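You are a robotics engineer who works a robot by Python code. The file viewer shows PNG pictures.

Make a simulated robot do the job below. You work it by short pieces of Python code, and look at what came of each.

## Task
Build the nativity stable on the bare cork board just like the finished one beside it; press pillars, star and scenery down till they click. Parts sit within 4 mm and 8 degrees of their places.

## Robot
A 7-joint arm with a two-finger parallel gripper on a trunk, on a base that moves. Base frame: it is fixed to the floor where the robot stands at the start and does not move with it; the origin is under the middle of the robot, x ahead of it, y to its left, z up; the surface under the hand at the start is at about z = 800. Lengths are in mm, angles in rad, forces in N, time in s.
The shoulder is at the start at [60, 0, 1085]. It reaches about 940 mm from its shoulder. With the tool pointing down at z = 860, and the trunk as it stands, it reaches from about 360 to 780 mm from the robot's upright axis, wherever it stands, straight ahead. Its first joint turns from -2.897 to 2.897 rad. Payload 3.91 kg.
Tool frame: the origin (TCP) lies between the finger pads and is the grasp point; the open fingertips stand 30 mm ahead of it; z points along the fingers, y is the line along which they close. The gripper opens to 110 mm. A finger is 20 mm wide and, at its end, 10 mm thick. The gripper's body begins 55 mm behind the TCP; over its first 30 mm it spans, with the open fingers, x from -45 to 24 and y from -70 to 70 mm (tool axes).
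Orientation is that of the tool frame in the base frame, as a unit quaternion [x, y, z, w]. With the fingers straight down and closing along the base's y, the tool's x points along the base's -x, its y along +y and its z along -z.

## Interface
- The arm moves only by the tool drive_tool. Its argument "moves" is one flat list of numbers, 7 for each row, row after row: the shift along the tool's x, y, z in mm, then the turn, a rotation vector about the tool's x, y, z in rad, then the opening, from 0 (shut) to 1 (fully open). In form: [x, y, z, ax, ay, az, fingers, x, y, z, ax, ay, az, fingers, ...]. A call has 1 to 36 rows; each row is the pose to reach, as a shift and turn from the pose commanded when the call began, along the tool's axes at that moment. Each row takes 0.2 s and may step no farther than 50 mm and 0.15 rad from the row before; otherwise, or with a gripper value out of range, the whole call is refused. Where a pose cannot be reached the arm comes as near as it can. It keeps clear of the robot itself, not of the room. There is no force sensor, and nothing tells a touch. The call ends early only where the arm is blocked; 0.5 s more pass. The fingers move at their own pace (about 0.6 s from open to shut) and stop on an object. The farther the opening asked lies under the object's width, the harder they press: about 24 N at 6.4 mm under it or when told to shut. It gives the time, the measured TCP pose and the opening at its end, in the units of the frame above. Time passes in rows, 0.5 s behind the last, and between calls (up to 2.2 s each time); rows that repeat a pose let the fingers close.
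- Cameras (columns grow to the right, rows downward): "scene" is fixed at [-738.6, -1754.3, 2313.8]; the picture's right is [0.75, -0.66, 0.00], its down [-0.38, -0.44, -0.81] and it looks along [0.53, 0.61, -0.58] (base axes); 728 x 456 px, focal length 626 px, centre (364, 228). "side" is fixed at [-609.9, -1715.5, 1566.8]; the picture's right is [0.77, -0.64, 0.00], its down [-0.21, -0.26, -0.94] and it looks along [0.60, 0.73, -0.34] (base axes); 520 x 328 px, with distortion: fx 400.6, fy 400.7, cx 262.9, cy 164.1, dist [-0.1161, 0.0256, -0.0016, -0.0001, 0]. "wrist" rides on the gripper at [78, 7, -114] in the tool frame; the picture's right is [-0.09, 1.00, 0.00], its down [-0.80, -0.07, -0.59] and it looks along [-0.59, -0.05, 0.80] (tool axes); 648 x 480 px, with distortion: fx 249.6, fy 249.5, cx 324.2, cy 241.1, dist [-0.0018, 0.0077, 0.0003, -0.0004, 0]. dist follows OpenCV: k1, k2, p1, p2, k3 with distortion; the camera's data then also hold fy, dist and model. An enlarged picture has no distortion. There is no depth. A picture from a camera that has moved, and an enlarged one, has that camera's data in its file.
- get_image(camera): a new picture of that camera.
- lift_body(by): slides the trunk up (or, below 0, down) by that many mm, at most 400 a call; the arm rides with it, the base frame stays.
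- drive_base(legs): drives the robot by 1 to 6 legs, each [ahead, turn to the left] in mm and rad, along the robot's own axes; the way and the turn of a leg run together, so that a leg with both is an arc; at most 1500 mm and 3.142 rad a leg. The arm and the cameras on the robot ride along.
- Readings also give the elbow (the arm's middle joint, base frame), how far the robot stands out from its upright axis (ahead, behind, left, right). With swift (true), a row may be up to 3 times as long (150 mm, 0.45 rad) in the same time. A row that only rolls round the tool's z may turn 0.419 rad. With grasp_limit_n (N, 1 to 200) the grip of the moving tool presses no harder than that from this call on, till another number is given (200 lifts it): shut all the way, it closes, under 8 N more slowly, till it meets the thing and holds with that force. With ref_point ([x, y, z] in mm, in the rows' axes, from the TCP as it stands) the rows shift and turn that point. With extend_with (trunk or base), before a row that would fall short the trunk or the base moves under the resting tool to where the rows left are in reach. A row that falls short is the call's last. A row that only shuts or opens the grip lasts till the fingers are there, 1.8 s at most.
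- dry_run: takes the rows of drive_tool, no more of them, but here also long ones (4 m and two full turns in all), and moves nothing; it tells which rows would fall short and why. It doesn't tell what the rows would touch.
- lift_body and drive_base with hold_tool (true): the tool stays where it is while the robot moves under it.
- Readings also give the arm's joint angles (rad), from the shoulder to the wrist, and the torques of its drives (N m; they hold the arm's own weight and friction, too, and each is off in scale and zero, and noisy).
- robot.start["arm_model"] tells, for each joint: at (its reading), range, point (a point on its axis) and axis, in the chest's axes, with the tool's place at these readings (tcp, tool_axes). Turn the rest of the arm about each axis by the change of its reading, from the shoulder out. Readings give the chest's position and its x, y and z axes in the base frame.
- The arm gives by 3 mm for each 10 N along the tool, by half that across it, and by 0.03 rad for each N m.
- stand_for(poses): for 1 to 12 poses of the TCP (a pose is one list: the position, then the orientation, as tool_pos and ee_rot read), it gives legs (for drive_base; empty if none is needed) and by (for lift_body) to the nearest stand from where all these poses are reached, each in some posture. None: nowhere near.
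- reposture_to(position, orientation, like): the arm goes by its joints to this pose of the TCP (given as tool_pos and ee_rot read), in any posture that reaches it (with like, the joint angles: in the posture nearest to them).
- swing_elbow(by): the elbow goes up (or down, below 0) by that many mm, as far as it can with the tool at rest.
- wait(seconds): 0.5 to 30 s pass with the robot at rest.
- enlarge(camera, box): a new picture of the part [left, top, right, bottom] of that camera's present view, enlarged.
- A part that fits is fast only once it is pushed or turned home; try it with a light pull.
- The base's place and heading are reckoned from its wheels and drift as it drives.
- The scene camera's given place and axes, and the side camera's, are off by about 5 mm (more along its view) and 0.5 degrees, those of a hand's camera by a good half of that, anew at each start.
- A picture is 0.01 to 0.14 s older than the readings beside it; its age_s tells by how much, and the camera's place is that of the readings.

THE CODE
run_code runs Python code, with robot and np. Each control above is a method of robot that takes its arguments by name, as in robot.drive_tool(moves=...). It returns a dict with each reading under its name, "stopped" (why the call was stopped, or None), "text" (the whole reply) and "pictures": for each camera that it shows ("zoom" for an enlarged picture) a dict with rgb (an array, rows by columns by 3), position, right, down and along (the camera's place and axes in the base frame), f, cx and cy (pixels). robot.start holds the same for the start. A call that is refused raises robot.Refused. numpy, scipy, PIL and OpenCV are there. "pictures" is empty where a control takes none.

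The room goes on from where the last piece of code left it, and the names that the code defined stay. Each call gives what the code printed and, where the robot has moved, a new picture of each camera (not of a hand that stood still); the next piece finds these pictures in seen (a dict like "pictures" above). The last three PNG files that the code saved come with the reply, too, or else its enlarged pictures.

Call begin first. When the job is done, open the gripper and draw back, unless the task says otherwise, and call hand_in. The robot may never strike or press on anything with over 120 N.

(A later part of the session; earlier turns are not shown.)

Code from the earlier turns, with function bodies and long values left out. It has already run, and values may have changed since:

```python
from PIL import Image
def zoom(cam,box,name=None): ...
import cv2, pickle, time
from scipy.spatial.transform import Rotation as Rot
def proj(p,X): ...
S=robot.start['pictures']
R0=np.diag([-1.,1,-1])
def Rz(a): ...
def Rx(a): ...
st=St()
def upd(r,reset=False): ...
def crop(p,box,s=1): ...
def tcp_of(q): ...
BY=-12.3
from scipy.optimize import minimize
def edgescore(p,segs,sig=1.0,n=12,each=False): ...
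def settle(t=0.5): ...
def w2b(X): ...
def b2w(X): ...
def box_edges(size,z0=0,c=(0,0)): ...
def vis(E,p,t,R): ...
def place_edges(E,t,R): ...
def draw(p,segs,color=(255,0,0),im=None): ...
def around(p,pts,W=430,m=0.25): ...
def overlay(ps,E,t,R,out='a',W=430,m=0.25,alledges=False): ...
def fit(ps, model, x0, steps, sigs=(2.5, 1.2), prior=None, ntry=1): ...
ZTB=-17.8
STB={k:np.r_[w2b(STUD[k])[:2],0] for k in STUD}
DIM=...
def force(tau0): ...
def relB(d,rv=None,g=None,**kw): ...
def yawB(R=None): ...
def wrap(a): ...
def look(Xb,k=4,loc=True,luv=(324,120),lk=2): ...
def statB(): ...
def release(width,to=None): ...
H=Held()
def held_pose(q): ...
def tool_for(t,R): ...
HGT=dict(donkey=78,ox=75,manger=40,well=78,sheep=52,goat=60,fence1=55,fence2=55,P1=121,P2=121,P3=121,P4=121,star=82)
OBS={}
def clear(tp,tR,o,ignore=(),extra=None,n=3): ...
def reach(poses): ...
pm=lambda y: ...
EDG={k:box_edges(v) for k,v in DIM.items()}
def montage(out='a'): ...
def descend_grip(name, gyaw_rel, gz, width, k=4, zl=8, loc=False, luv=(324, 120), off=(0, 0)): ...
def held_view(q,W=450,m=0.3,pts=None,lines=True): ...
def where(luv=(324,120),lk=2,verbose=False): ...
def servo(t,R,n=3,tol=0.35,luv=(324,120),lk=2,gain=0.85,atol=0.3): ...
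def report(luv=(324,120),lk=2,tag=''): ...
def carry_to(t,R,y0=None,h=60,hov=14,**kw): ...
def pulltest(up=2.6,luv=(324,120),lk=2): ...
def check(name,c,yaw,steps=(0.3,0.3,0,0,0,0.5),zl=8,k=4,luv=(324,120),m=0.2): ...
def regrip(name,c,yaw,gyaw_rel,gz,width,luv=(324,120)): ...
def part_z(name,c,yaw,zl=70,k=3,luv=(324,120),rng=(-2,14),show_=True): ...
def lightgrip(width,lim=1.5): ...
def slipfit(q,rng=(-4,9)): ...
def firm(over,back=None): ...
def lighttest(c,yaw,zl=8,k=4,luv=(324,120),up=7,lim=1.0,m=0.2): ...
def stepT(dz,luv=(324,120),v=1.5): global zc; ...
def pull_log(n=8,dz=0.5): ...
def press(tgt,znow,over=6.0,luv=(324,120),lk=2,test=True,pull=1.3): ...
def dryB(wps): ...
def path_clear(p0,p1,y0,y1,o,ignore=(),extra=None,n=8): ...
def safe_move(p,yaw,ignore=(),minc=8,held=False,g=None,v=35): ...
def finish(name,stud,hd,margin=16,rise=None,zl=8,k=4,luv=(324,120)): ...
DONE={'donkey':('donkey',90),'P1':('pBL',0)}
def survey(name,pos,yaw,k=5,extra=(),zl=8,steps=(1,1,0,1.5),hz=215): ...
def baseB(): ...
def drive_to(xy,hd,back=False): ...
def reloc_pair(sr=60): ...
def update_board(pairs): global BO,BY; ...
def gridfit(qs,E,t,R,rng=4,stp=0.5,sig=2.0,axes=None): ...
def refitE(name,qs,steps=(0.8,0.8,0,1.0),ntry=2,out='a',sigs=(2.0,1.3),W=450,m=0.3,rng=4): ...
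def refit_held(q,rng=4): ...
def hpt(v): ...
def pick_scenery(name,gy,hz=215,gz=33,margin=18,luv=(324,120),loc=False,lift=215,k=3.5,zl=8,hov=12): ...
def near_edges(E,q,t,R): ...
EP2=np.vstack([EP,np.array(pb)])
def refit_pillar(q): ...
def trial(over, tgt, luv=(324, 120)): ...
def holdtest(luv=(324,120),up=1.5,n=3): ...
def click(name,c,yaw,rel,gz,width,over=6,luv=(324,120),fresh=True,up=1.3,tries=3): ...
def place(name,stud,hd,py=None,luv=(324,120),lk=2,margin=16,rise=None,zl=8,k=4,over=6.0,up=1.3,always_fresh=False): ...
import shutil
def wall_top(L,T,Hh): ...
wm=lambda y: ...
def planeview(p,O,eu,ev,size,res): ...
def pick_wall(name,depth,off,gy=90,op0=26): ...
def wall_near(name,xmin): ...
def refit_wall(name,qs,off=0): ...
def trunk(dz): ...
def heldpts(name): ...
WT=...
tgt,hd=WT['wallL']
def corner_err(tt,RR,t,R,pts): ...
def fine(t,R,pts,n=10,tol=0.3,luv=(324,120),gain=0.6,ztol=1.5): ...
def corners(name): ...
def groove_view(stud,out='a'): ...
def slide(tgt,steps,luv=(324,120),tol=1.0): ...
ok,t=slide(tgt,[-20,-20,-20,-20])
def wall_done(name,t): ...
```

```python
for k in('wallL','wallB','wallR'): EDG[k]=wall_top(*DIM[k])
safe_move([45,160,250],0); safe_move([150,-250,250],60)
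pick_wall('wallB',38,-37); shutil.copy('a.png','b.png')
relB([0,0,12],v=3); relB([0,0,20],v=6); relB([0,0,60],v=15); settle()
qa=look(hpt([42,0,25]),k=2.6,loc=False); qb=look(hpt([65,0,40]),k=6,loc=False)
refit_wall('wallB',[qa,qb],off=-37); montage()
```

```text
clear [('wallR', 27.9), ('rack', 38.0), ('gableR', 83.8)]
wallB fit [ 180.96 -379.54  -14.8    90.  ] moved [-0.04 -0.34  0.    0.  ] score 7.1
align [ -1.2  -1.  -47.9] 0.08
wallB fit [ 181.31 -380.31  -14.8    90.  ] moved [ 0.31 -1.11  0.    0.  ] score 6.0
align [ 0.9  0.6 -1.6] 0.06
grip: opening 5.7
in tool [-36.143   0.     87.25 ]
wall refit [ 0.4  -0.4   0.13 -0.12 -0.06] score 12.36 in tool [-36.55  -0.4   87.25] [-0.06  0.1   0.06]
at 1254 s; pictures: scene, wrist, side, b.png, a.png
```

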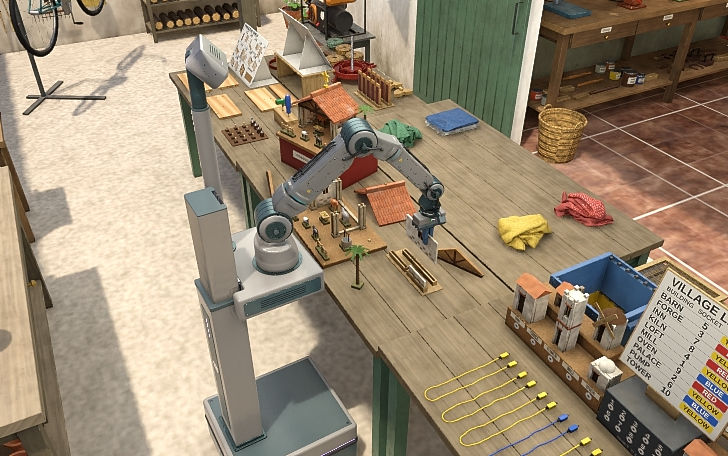

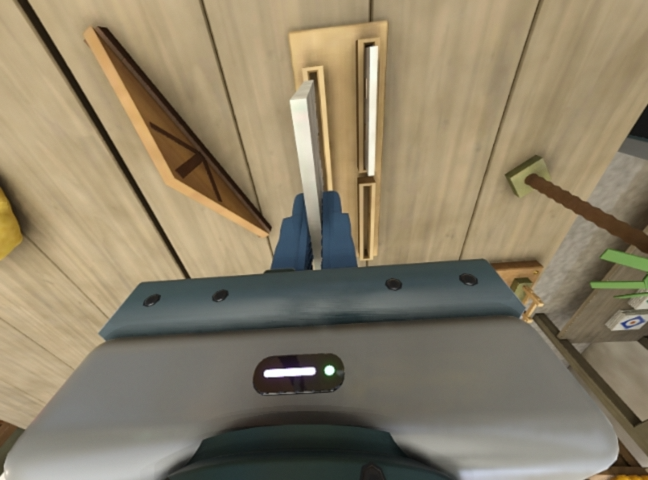

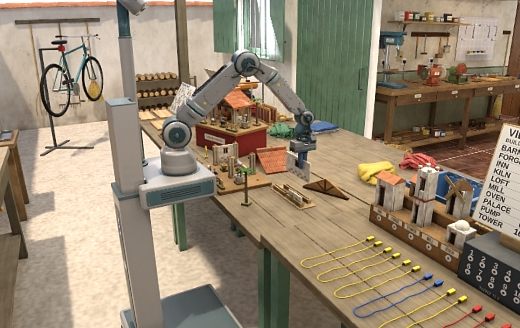

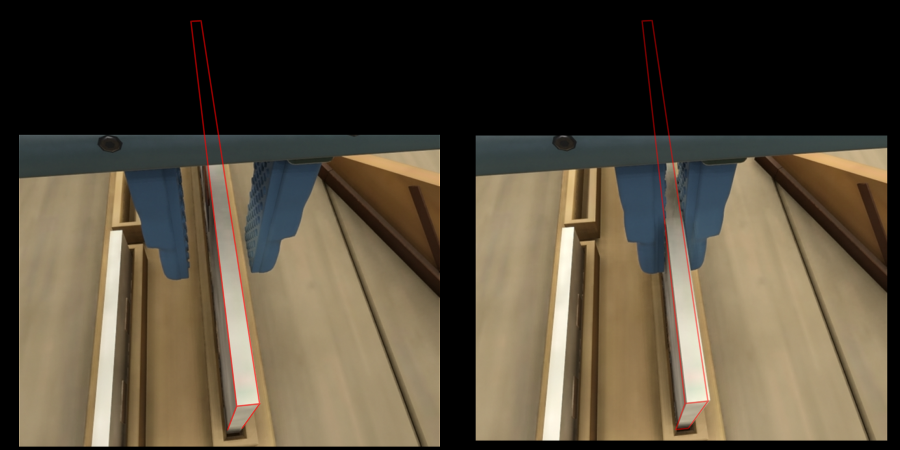

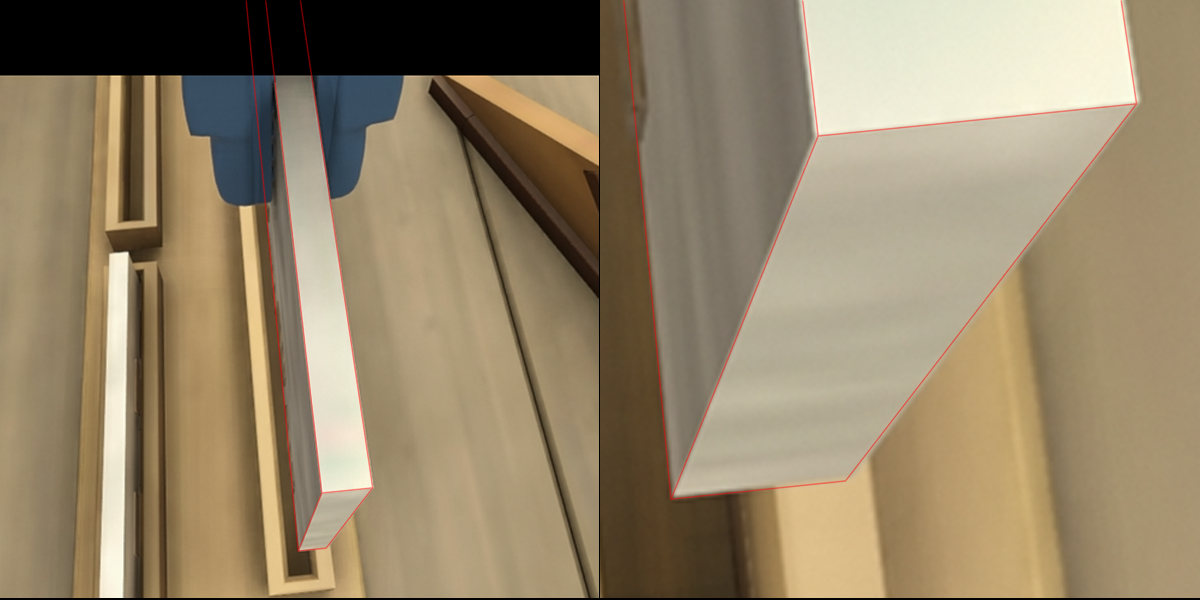

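```python
tgt,hd=WT['wallB']; tp,tR=tool_for(tgt,Rz(hd)); print(clear(tp,tR,18,('board',),n=4))
p0=w2b(st.cp); safe_move([p0[0],p0[1],255],st.yaw,held=True,v=25)
safe_move([tp[0],tp[1],255],90,held=True,v=25); settle()
qa=look(hpt([42,0,25]),k=2.6,loc=False); qb=look(hpt([65,0,40]),k=6,loc=False); refit_wall('wallB',[qa,qb],off=-37); st.ims=[]
tt,RR=servo(np.r_[tgt[:2],125],Rz(hd),n=1)
trunk(-9.5); tt,RR,ce=fine(np.r_[tgt[:2],115.5],Rz(hd),corners('wallB'),n=14,tol=0.35)
q=groove_view('pBR'); montage(); print(st.r['trunk travel left (down, up)'])
```

```text
[('donkey', 10.2), ('ox', 36.3), ('P3', 47.6), ('sills', 57.2)]
RESYNC [ -12.539 -260.824   -3.8  ] [  0.502  -0.383 146.661]
Traceback (most recent call last):
  File "code106", line 4, in <module>
    safe_move([tp[0],tp[1],255],90,held=True,v=25); settle()
    ~~~~~~~~~^^^^^^^^^^^^^^^^^^^^^^^^^^^^^^^^^^^^^
  File "code61", line 15, in safe_move
    ok=turnB(p,yaw,y0,v=v); st.yaw=yaw; assert ok; assert not resync(6,1.5)
                                                          ^^^^^^^^^^^^^^^^^
AssertionError
at 1261 s; pictures: scene, wrist, side
```

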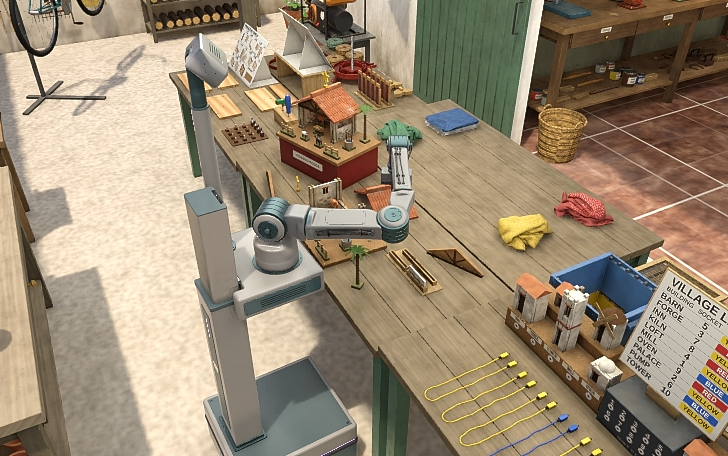

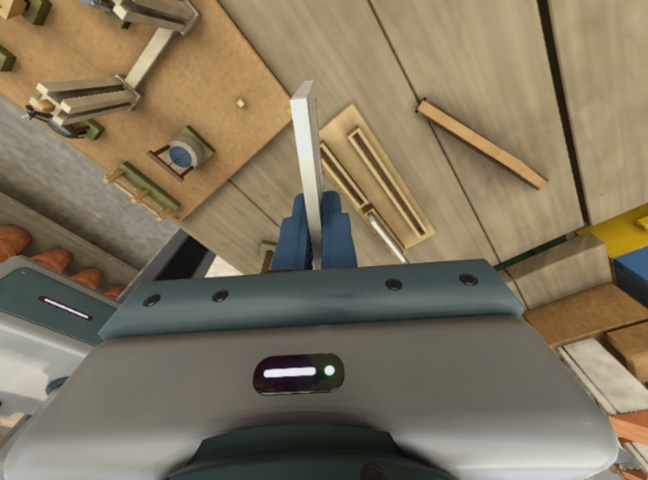

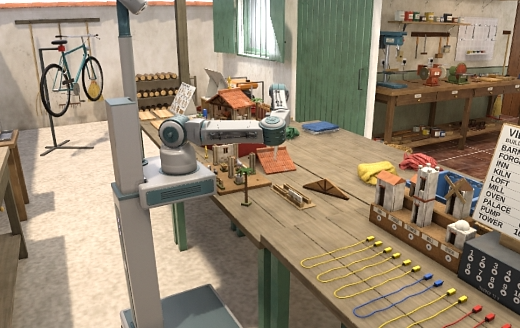

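```python
def yawB(R=None):
    R=Rz(BY).T@st.cR if R is None else R; return wrap(np.degrees(np.arctan2(R[1,1],R[0,1]))-90)
print(st.r['text']); statB(); print('elbow b',w2b(st.r['elbow']),'yaw',yawB())
z=zoom('side',[185,135,365,248],'a.png')
```

```text
t: 1261.0
tool_pos: [606.2, -354.7, 1068.9]
ee_rot: [0.927, 0.374, -0.001, -0.004]
opening: 5.7
joint angles: [0.717, 1.576, 1.852, 1.787, -1.506, 1.843, -3.011]
joint torques: [0.48, -16.03, 10.72, -0.61, 0.12, -0.1, -0.11]
elbow: [365.8, -591.5, 1176.4]
out of reach, approached as far as the arm can: row 1 (row 1: joint 7 at its end (1 is at the shoulder); short by 8.0 mm and 0.122 rad)
joints allow a turn about the tool's z of: [6.283, 0.0]
trunk travel left (down, up): [-609.0, 1.0]
robot x, y, heading: [43.2, -304.8, -0.182]
stands out: [638.0, 250.0, 258.0, 300.0]
chest position: [42.4, -307.3, 1167.5]
chest axes: [[0.9835, -0.1808, -0.0002], [0.1808, 0.9835, 0.0], [0.0002, 0.0, 1.0]]
TCP_b [ 149.6 -243.8  251.2] cmd [ 149.6 -243.8  251.2] rot err [0. 0. 0.] open 5.7 q [ 0.72  1.58  1.85  1.79 -1.51  1.84 -3.01]
elbow b [ -32.803 -527.724  358.7  ] yaw -123.33768708730668
at 1261 s; pictures: a.png
```

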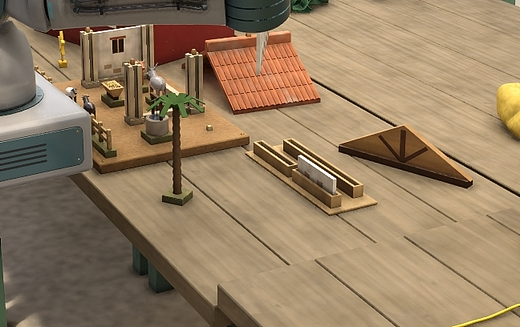

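```python
st.yaw=236.66
safe_move([150,-244,255],160,held=True); statB(); print('elbow b',w2b(st.r['elbow']))
safe_move([150,-244,255],90,held=True); statB(); print('elbow b',w2b(st.r['elbow']))
if w2b(st.r['elbow'])[2]<600:
    r=robot.swing_elbow(by=300); upd(r); print(r['stopped']); statB(); print('elbow b',w2b(st.r['elbow']))
```

```text
TCP_b [ 150.9 -242.6  254.2] cmd [ 150. -244.  255.] rot err [-0.25 -0.05  0.09] open 5.7 q [ 0.76  1.32  1.65  1.78 -1.32  1.6  -1.72]
elbow b [ -47.18  -529.431  439.7  ]
TCP_b [ 150.6 -242.9  253.9] cmd [ 150. -244.  255.] rot err [-0.66 -0.09  0.22] open 5.7 q [ 0.76  1.22  1.55  1.78 -1.24  1.49 -0.53]
elbow b [ -54.964 -524.012  478.1  ]
None
TCP_b [ 150.7 -242.7  254.3] cmd [ 150. -244.  255.] rot err [-0.66 -0.09 -0.1 ] open 5.7 q [ 0.01  0.51  0.16  1.78 -0.12  0.86 -1.32]
elbow b [-133.937 -308.101  660.7  ]
at 1269 s; pictures: scene, wrist, side
```

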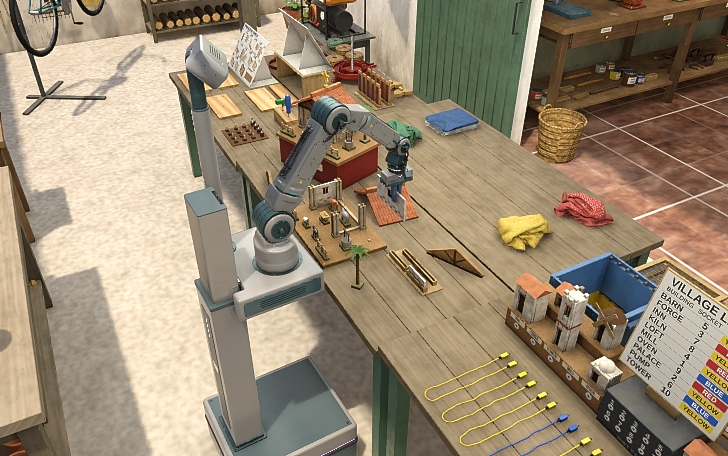

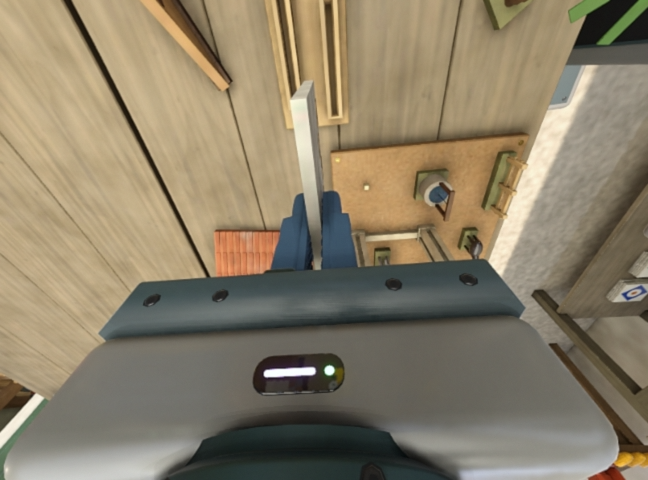

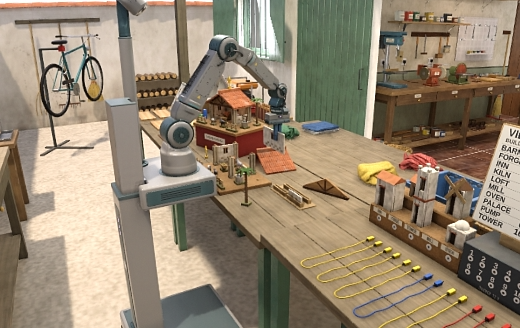

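```python
upd(st.r,True)
_safe_move=safe_move
def safe_move(p,yaw,**kw):
    st.yaw=st.yaw+wrap(yawB()-st.yaw)
    assert abs(yaw-st.yaw)<=150,('big turn',st.yaw,yaw)
    return _safe_move(p,yaw,**kw)
tgt,hd=WT['wallB']; tp,tR=tool_for(tgt,Rz(hd))
safe_move([tp[0],tp[1],255],90,held=True,v=25); settle(); statB()
qa=look(hpt([42,0,25]),k=2.6,loc=False); qb=look(hpt([65,0,40]),k=6,loc=False); refit_wall('wallB',[qa,qb],off=-37); st.ims=st.ims[1:]
tt,RR=servo(np.r_[tgt[:2],125],Rz(hd),n=1)
trunk(-9.5); tt,RR,ce=fine(np.r_[tgt[:2],115.5],Rz(hd),corners('wallB'),n=14,tol=0.35)
q=groove_view('pBR'); montage(); print(st.r['trunk travel left (down, up)'])
```

```text
TCP_b [104.4  12.5 255.8] cmd [104.4  13.4 255. ] rot err [ 0.  -0.  -0.1] open 5.7 q [-0.44  0.64  0.22  1.55 -0.16  0.97 -0.82]
wall refit [ 0.04 -0.   -0.03 -0.02 -0.  ] score 13.09 in tool [-36.58  -0.41  87.25] [-0.03  0.08  0.06]
  n 203 error [  0.42   1.06 -44.44] [-0.03 -0.1   0.17]
  n 169 error [ 0.27 -2.11  1.28] [ 0.04 -0.12 -0.34]
  n 166 error [ 0.46 -1.44  1.45] [ 0.04 -0.13 -0.32] corner 1.50
  n 166 error [ 0.27 -0.9   0.23] [ 0.02 -0.14 -0.32] corner 0.95
  n 168 error [ 0.15 -0.66 -0.49] [-0.32  0.11  0.17] corner 0.66
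  n 169 error [-0.22 -0.05 -0.4 ] [ 0.16 -0.08  0.18] corner 0.68
  n 168 error [-0.04 -0.48 -0.96] [-0.15  0.08 -0.33] corner 0.69
  n 170 error [ 0.02  0.12 -0.96] [ 0.06 -0.02 -0.12] corner 0.24
loc n 168 res mm 0.04 d [-1.33  0.37 -0.08] [ 0.05  0.12 -0.04]
[-600.0, 10.0]
at 1281 s; pictures: scene, wrist, side, a.png
```

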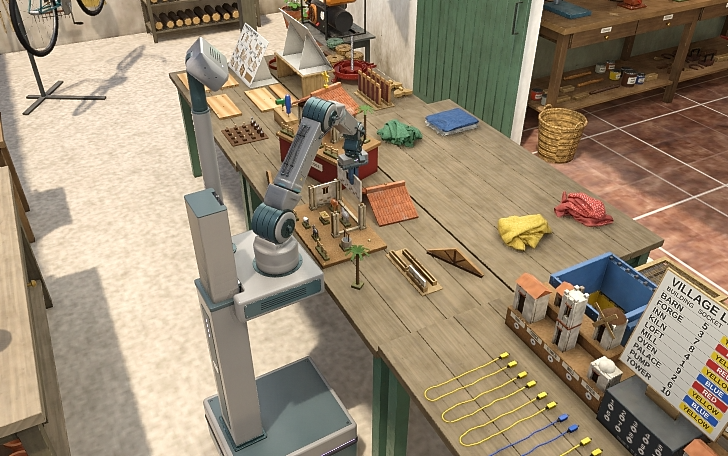

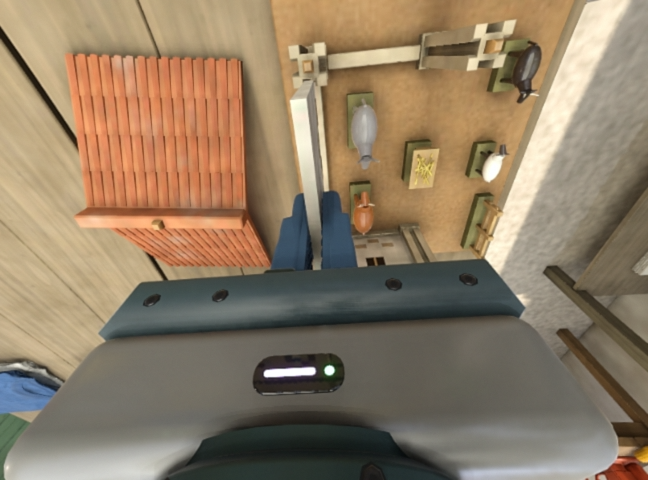

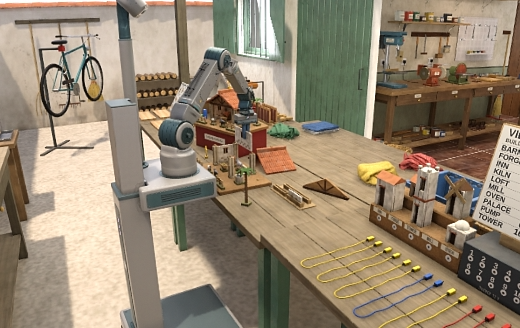

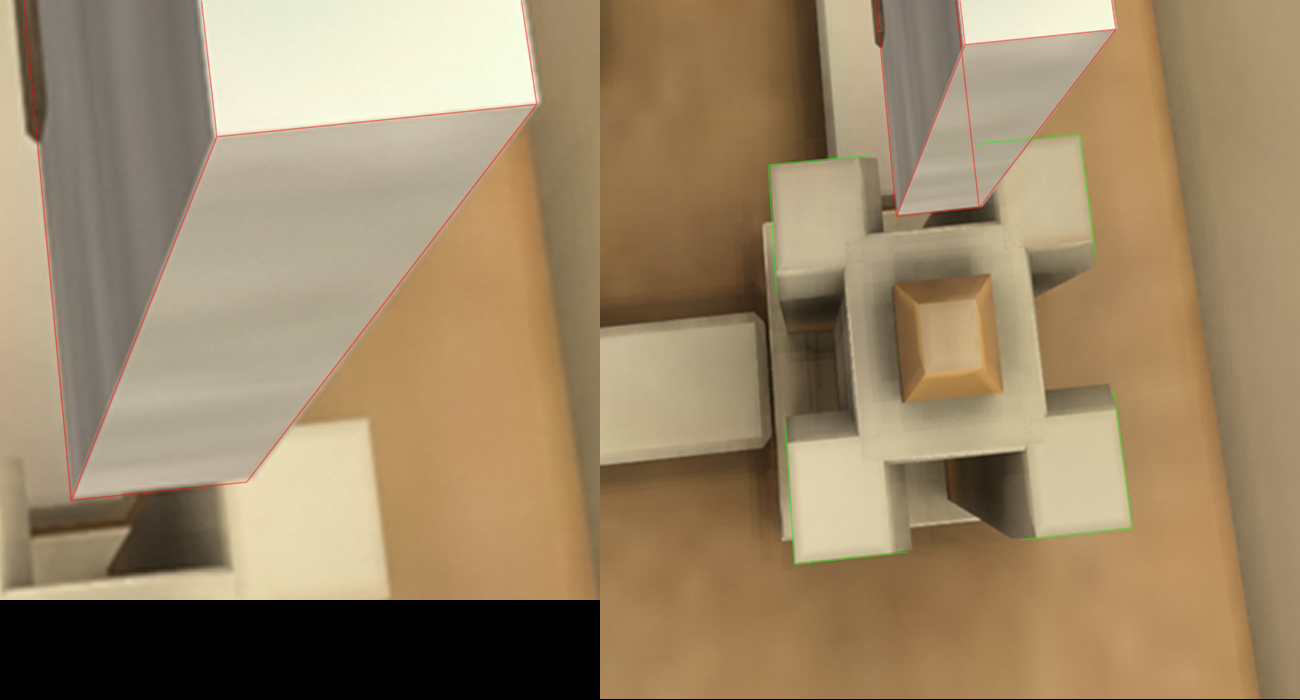

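```python
ok,t=slide(tgt,[-8.5,-3,-5,-12]); settle()
qb=look(hpt([65,0,20]),k=6,loc=False); st.ims=[held_view(qb,600,0.15,[[-102.25,b,z] for b in(-3,3) for z in(0,95)])]; montage(); print(ok)
```

```text
part [104.77  50.18 108.12] rpy [-0.01  0.05 90.13] open 5.7 n 155
    lag 0.17 F [ 0.3  0.2 -0.1]
 part [104.34  49.59 104.79] rpy [-0.03  0.03 90.12] open 5.7 n 156
    lag -0.33 F [0.1 0.  0.5]
 part [104.67  49.94 100.02] rpy [ 0.02  0.04 90.12] open 5.7 n 151
    lag 0.23 F [0.3 0.2 0.1]
 part [104.86  50.41  88.12] rpy [ 0.    0.07 90.14] open 5.7 n 136
    lag 0.09 F [0.6 0.2 0.1]
True
at 1286 s; pictures: scene, wrist, side, a.png
```

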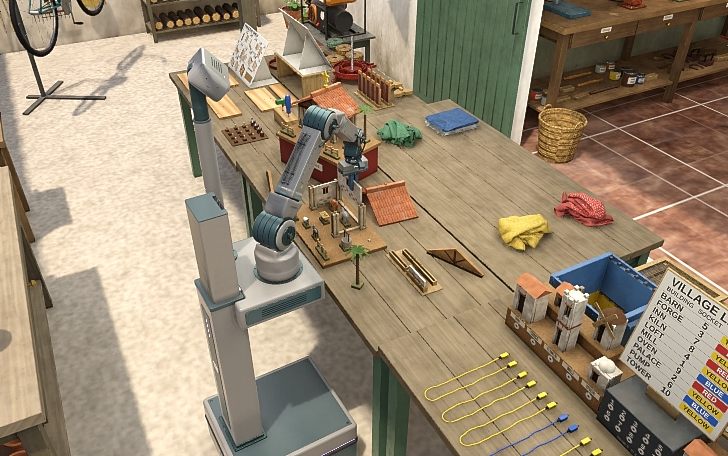

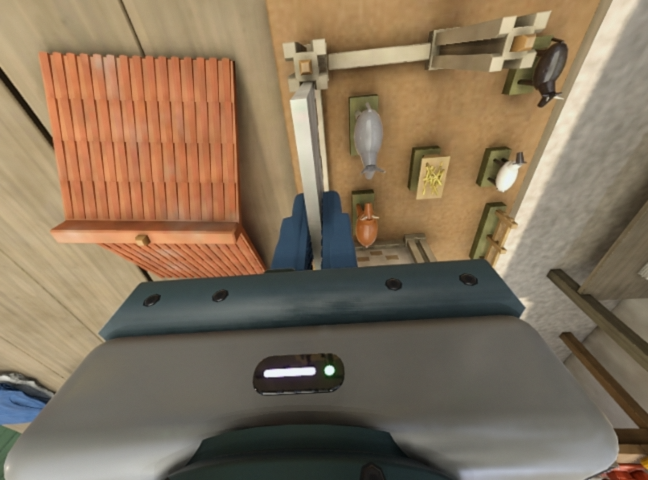

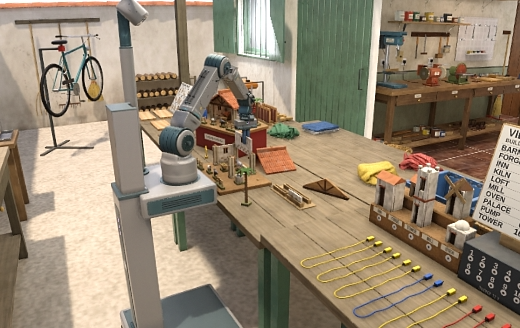

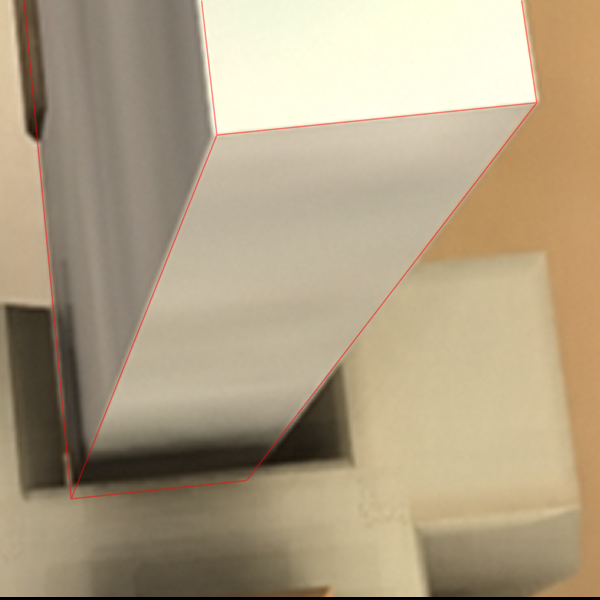

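```python
def wall_done(name,t,extra=1.8):
    tgt,hd=WT[name]; tau=st.tau.copy()
    trunk(tgt[2]-t[2]-extra); t,R=report(); print('touch F',force(tau).round(1))
    release(6,16); trunk(15); trunk(st.r['trunk travel left (down, up)'][1]-1)
    OBS[name]=[(tgt[0],tgt[1],hd,DIM[name][0],6,12,12+HGT[name])]; settle()
    E=wall_top(*DIM[name]); q=look(tgt+[0,0,HGT[name]],k=1.8)
    st.ims.append(overlay([q],E,tgt,Rz(hd),out=None,W=700,m=0.15)); montage(); DONE[name]=(tgt,hd); st.yaw=yawB()
ok,t=slide(tgt,[-20,-20,-20,-20])
if ok: wall_done('wallB',t)
```

```text
part [104.7   49.99  68.24] rpy [-0.04  0.04 90.07] open 5.7 n 100
    lag 0.15 F [0.4 0.2 0.1]
 part [104.83  50.4   48.49] rpy [ 0.05  0.07 90.11] open 5.7 n 66
    lag 0.24 F [0.4 0.5 0.2]
 part [104.76  50.08  28.84] rpy [ 0.01  0.11 90.12] open 5.7 n 43
    lag 0.36 F [0.4 0.4 0.1]
 part [104.81  50.37  12.31] rpy [ 0.04  0.06 90.15] open 5.7 n 30
    lag -0.69 F [0.1 0.3 0.2]
 part [104.75  49.88  10.03] rpy [ 0.12  0.03 90.03] open 5.7 n 29
touch F [ 0.4 -0.1 -0.4]
released: opening 16.3
loc n 175 res mm 0.04 d [-0.88  0.22 -0.8 ] [0.01 0.05 0.1 ]
at 1298 s; pictures: scene, wrist, side, a.png
```

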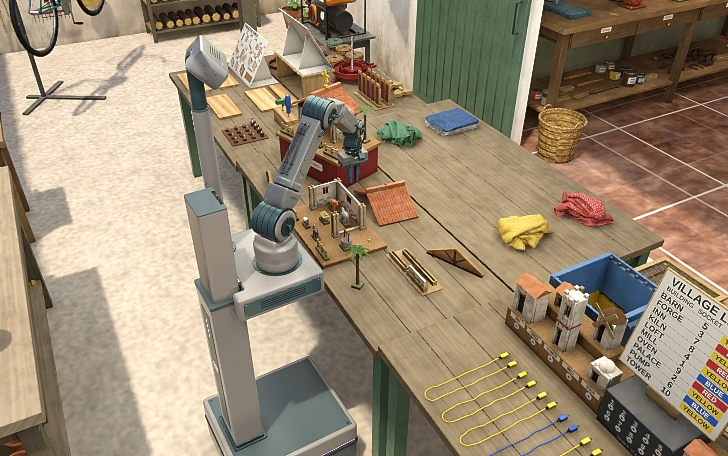

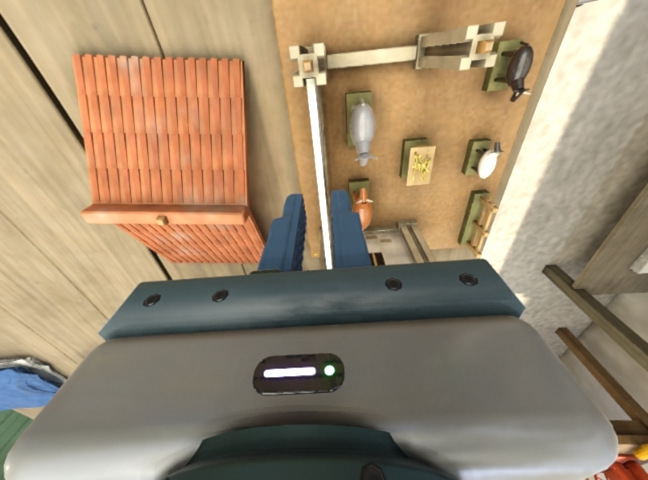

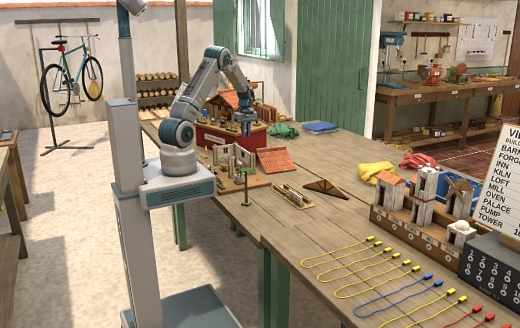

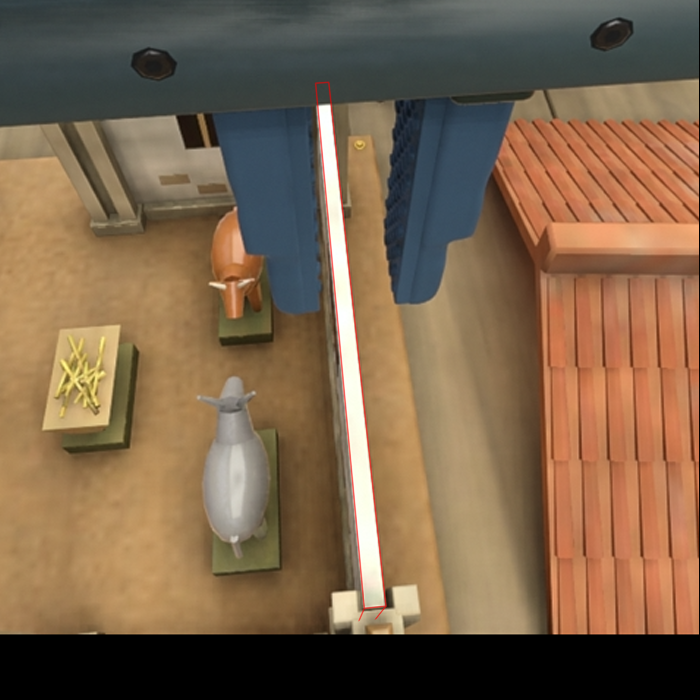

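```python
safe_move([105,10,240],90); 
OBS['rack']=[(155,-380,90,270,88,ZTB,ZTB+5),(130,-380,90,245,18,ZTB,7),(180,-380,90,220,18,ZTB,7)]
pick_wall('wallR',18,0); shutil.copy('a.png','b.png')
relB([0,0,12],v=3); relB([0,0,20],v=6); relB([0,0,60],v=15); settle()
qa=look(hpt([35,0,25]),k=3,loc=False); qb=look(hpt([52,0,30]),k=6,loc=False)
refit_wall('wallR',[qa,qb]); montage()
```

```text
clear [('rack', 6.3), ('palm', 101.8), ('gableR', 116.5)]
wallR fit [ 131.92 -445.33  -14.8    90.  ] moved [ 1.42 -0.93  0.    0.  ] score 9.2
align [  0.5  -1.6 -28.5] -0.1
wallR fit [ 131.78 -444.12  -14.8    90.  ] moved [1.28 0.28 0.   0.  ] score 7.7
align [-1.  -0.9 -4.9] -0.12
grip: opening 5.2
in tool [-0.998  0.    55.468]
wall refit [ 0.55 -0.44  0.14 -0.79 -0.04] score 11.95 in tool [-1.55 -0.44 55.47] [ 0.14 -0.51  0.03]
at 1316 s; pictures: scene, wrist, side, b.png, a.png
```

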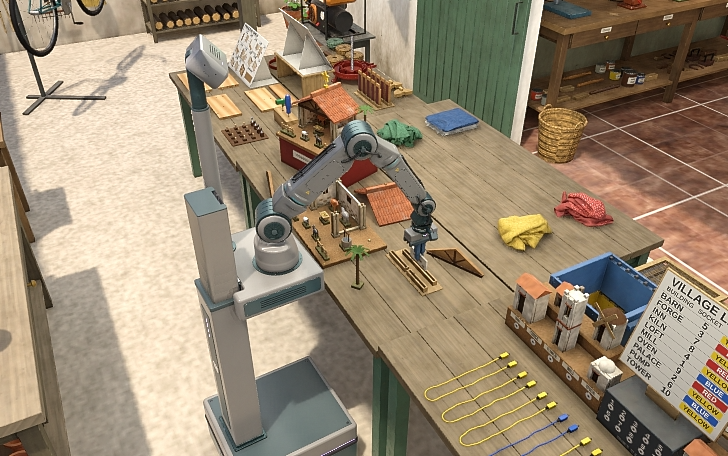

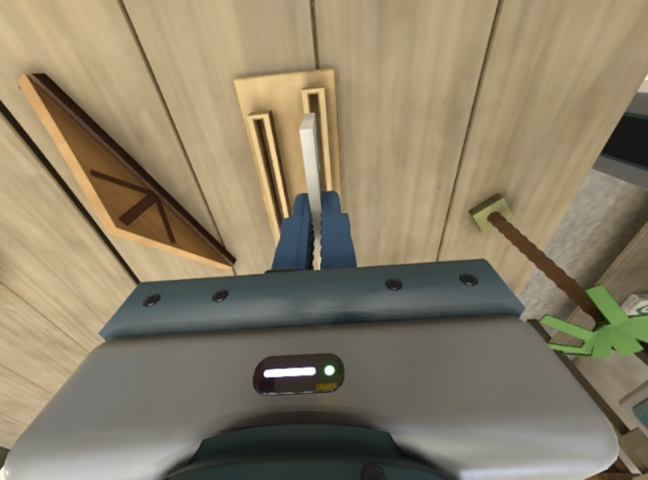

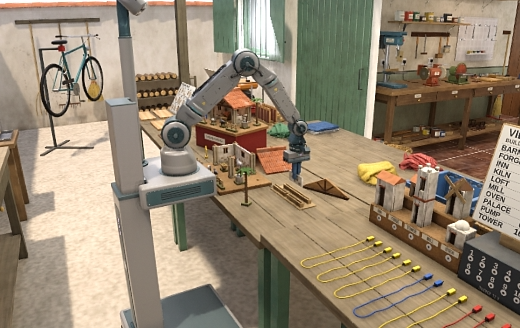

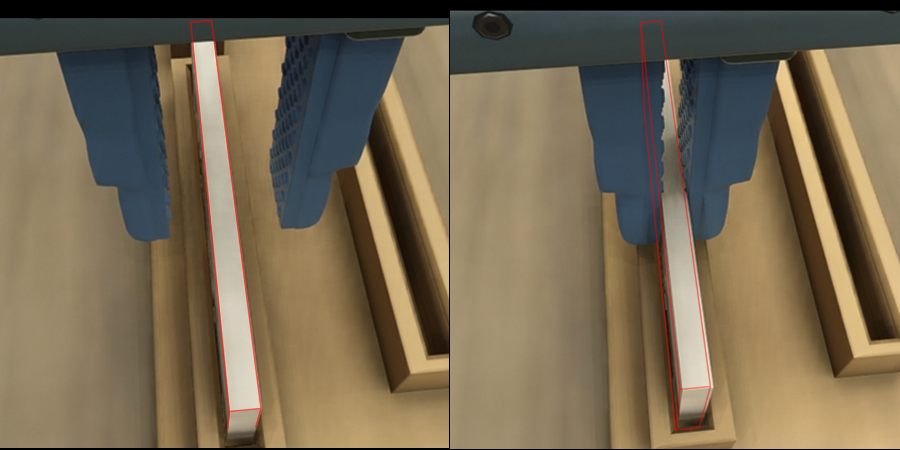

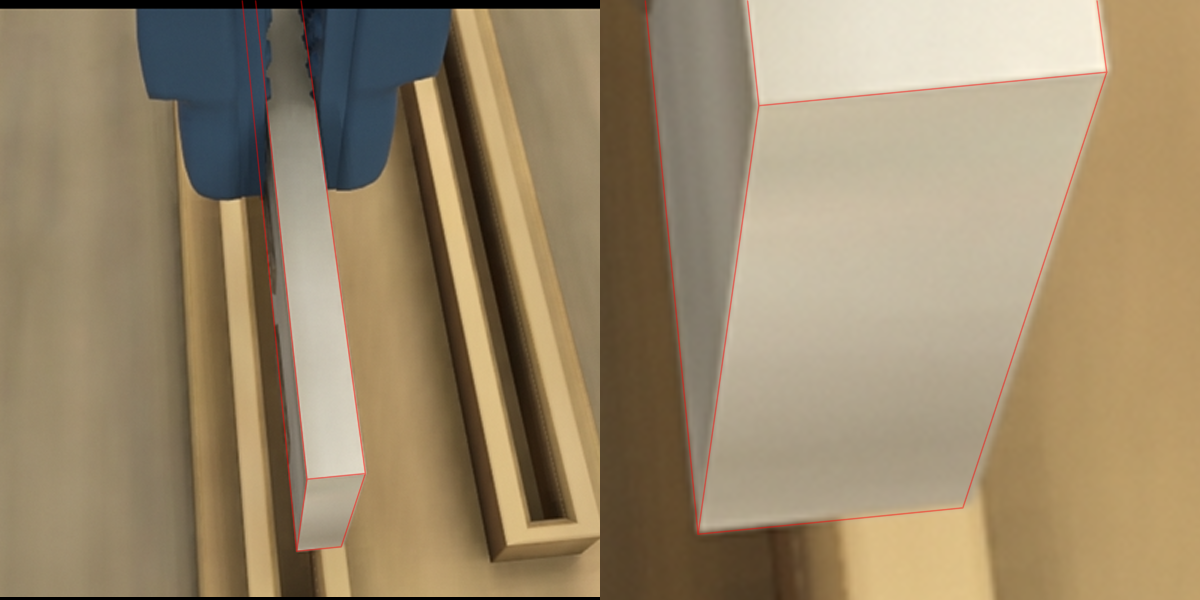

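```python
t0,Rr=held_pose(qa); tp,tR=tcp_of(qa)
Rlevel=tR@(Rot.from_rotvec(np.radians([0.0,0.25,0.04])).as_matrix()@R0)
top=t0+Rr@[0,0,45]
def mdl(y):
    DIM['wallR']=(104.5,6.1,y[2]); return wall_near('wallR',-14),top+Rlevel@[y[0],y[1],-y[2]],Rlevel@Rx(y[3])
r=minimize(lambda y:-sum(edgescore(q,place_edges(*mdl(y)),1.5,16) for q in(qa,qb)),[0,0,41.5,0],method='Nelder-Mead',options=dict(initial_simplex=np.array([0,0,41.5,0])+np.vstack([np.zeros(4),np.diag([0.2,0.1,1,0.2])]))); print(r.x,r.fun)
c=proj(S['side'],st.p+[0,0,-35])[0]; z=zoom('side',[c[0]-30,c[1]-19,c[0]+30,c[1]+19]); z=crop(z,(0,0,520,328),2.4)
sg=np.array([[b2w(a),b2w(b)] for a,b in place_edges(box_edges((104.5,6.1,45)),t0,Rr)])
Image.fromarray(draw(z,sg)).save('a.png')
```

```text
[-0.143  0.174 40.933  0.2  ] -12.116432255279232
at 1316 s; pictures: a.png
```

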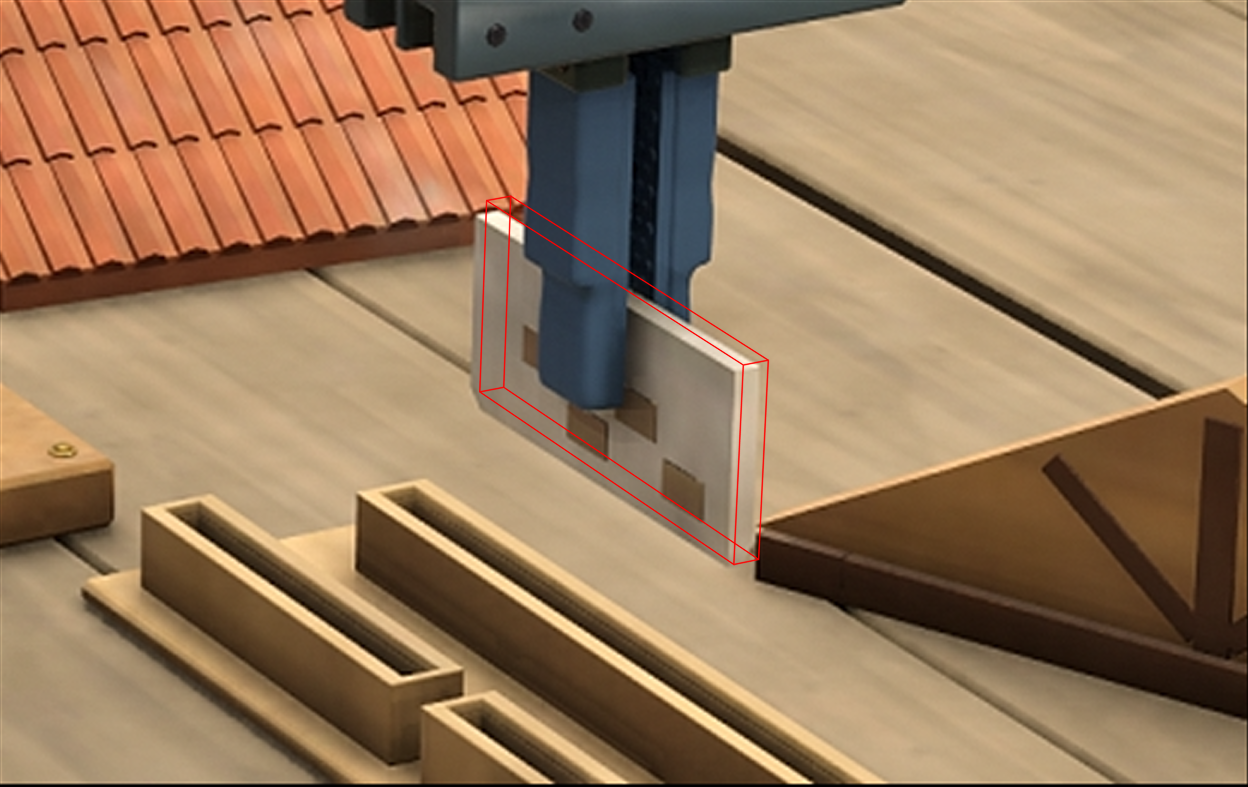

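```python
DIM['wallR']=(104.5,6.1,45); y=r.x; Rr=Rlevel@Rx(y[3]*0.5); t0=top+Rlevel@[y[0],y[1]*0.6,-45]
H.t=tR.T@(t0-tp); H.R=tR.T@Rr; H.E=box_edges(DIM['wallR']); print(H.t)
tgt,hd=WT['wallR']; tp,tR=tool_for(tgt,Rz(hd)); 
OBS['donkey']=[(58,-2,90,56,28,0,12),(58,0,90,64,26,12,60),(58,28,90,26,26,50,78)]
print(clear(tp,tR,16,('board',),n=5))
p0=w2b(st.cp); safe_move([p0[0],p0[1],225],st.yaw,held=True,v=25)
safe_move([tp[0],tp[1],225],0,held=True,v=25); settle(); statB()
tt,RR=servo(np.r_[tgt[:2],125],Rz(hd),n=1)
trunk(-9.5); tt,RR,ce=fine(np.r_[tgt[:2],115.5],Rz(hd),corners('wallR'),n=12,tol=0.3)
q=groove_view('pFR')
if ce<0.5:
    ok,t=slide(tgt,[-8.5,-3,-5,-12]); q=groove_view('pFR'); print(ok)
montage()
```

```text
[-0.804 -0.226 55.47 ]
[('donkey', 3.5), ('P3', 5.1), ('P4', 20.6), ('wallB', 22.0), ('sills', 25.5)]
TCP_b [ 42.8 -60.  227.6] cmd [ 43.9 -59.5 225. ] rot err [ 0.1  -0.13  0.2 ] open 5.2 q [-0.65  0.48 -0.14  1.93  0.1   0.73  0.49]
  n 284 error [  0.96   0.25 -46.65] [-0.36 -0.22 -0.18]
  n 229 error [ 0.05 -0.74  0.89] [-0.35 -0.21 -0.18]
  n 211 error [ 0.25 -0.19  0.8 ] [-0.35 -0.23 -0.19] corner 0.36
  n 210 error [ 0.07 -0.18  0.13] [ 0.34 -0.02  0.32] corner 0.74
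  n 212 error [-0.19 -0.63  0.31] [-0.06  0.17 -0.18] corner 0.79
  n 210 error [0.29 0.07 0.49] [-0.08  0.2  -0.18] corner 0.45
  n 210 error [-0.49  0.2   0.67] [-0.3  -0.26  0.32] corner 0.73
  n 211 error [ 0.22 -0.08  0.86] [ 0.37 -0.03 -0.17] corner 0.53
  n 207 error [ 0.27 -0.22  1.14] [-0.04  0.16  0.32] corner 0.51
  n 211 error [-0.45 -0.12  1.4 ] [-0.26 -0.26 -0.19] corner 0.65
  n 211 error [-0.    0.77 -0.27] [ 0.4  -0.04 -0.19] corner 0.94
  n 208 error [-0.34  0.45 -0.12] [-0.03  0.17  0.32] corner 0.77
  n 214 error [ 0.17 -0.42 -0.58] [-0.09 -0.03 -0.  ] corner 0.42
  n 215 error [ 0.12 -0.4  -0.64] [-0.1  -0.05  0.  ] corner 0.40
  n 213 error [ 0.17 -0.38 -0.63] [-0.11 -0.03 -0.  ] corner 0.38
loc n 214 res mm 0.04 d [ 0.05  0.31 -0.67] [ 0.07  0.03 -0.02]
 part [ 44.98 -59.67 107.28] rpy [ 0.12  0.03 -0.  ] open 5.2 n 199
    lag -0.33 F [ 0.2  0.  -0.8]
 part [ 44.96 -59.48 104.09] rpy [ 0.11 -0.   -0.  ] open 5.2 n 198
    lag -0.20 F [ 0.2 -0.1 -0.2]
 part [ 44.82 -60.03  99.48] rpy [ 0.13  0.01 -0.  ] open 5.2 n 196
    lag 0.39 F [ 0.2 -0.4 -0.4]
 part [ 44.87 -59.72  87.13] rpy [0.11 0.   0.  ] open 5.2 n 194
    lag -0.34 F [ 0.2  0.  -0.3]
loc n 194 res mm 0.04 d [-0.95  0.17 -0.03] [ 0.05  0.11 -0.12]
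True
at 1341 s; pictures: scene, wrist, side, a.png
```

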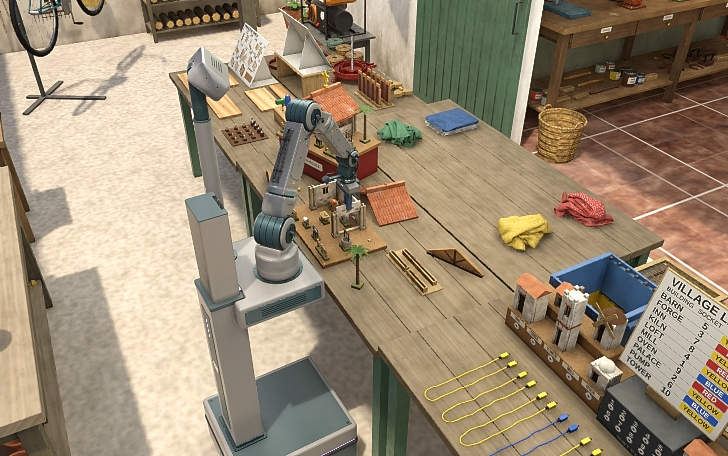

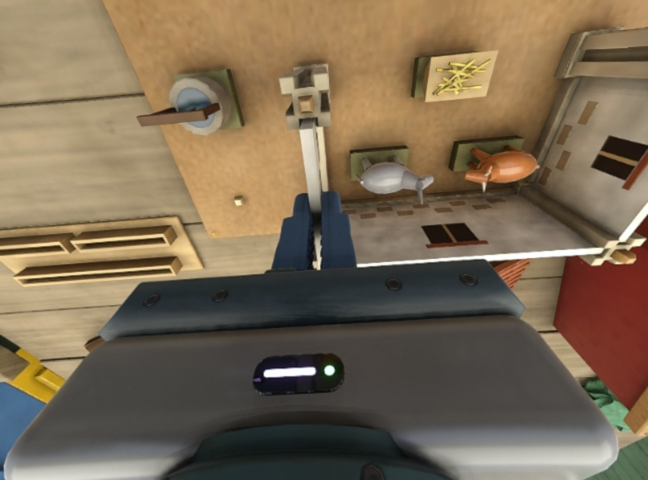

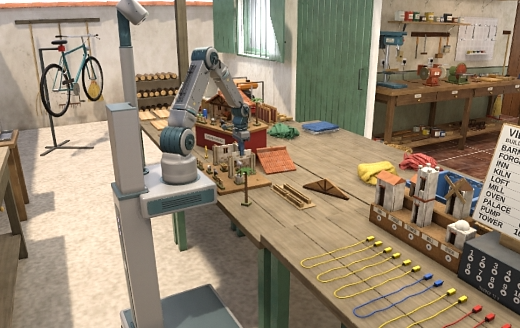

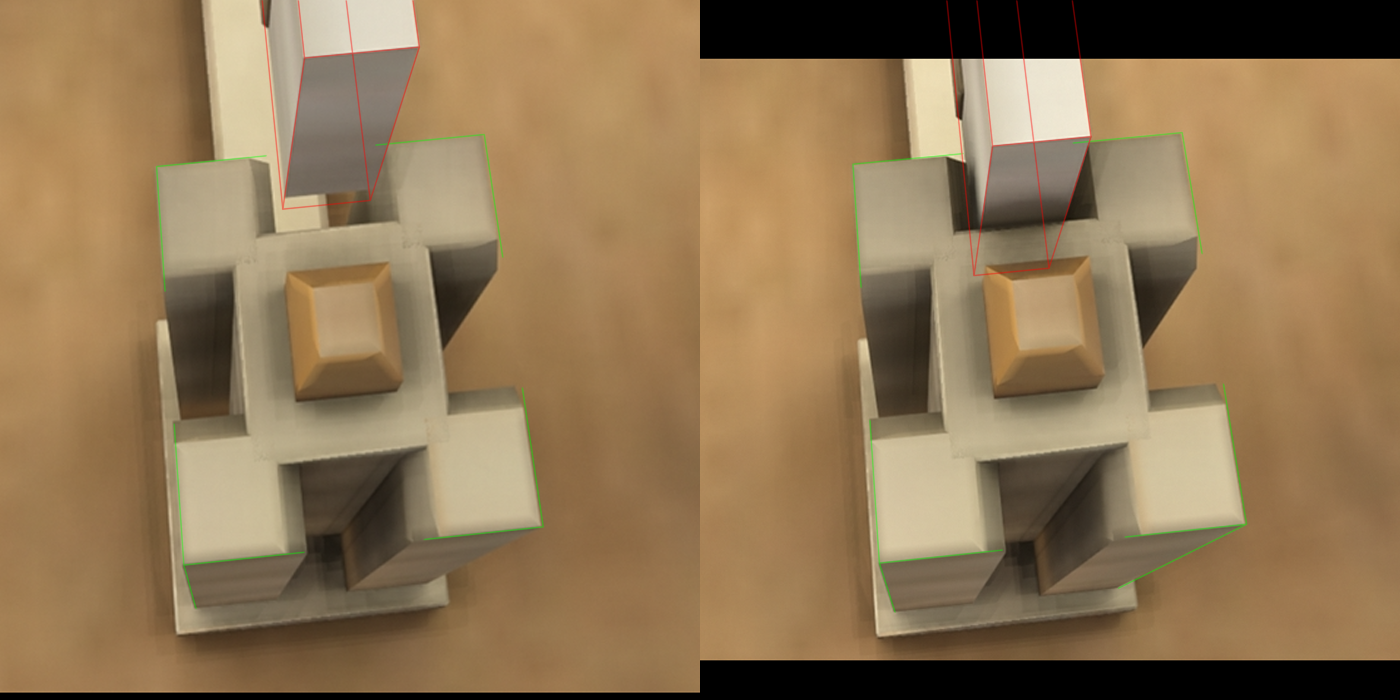

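```python
tgt,hd=WT['wallR']; print(tgt,hd,DIM['wallR'],HGT['wallR'],H.t)
ok,t=slide(tgt,[-20,-20,-15,-12]); print(ok,t)
l=where(); tp,tR=tcp_of(l); print(tp, clear(tp,tR,16,n=5), clear(tp+[0,0,tgt[2]-t[2]],tR,16,n=5))
```

```text
[ 44.924 -59.833  12.   ] 0 (104.5, 6.1, 45) 46 [-0.804 -0.226 55.47 ]
 part [ 44.94 -59.58  67.56] rpy [ 0.11  0.03 -0.01] open 5.2 n 175
    lag 0.42 F [-0.2 -0.1  0.3]
 part [ 44.8  -59.58  47.87] rpy [ 0.12 -0.02  0.01] open 5.2 n 149
    lag 0.32 F [ 0.   0.1 -0.3]
 part [ 44.87 -59.71  32.83] rpy [0.11 0.03 0.01] open 5.2 n 121
    lag -0.05 F [-0.3 -0.2 -0. ]
 part [ 44.83 -59.94  20.42] rpy [0.11 0.   0.01] open 5.2 n 104
    lag -0.41 F [-0.1 -0.1 -0.3]
True [ 44.826 -59.935  20.415]
[ 43.773 -59.711  75.889] [('donkey', 5.4), ('P3', 13.3), ('P4', 22.3), ('wallB', 29.3), ('sills', 33.9)] [('donkey', 3.7), ('P3', 5.2), ('P4', 20.5), ('wallB', 22.1), ('sills', 25.5)]
at 1346 s; pictures: scene, wrist, side, 2353_zoom.png, 2356_zoom.png, 2357_zoom.png
```

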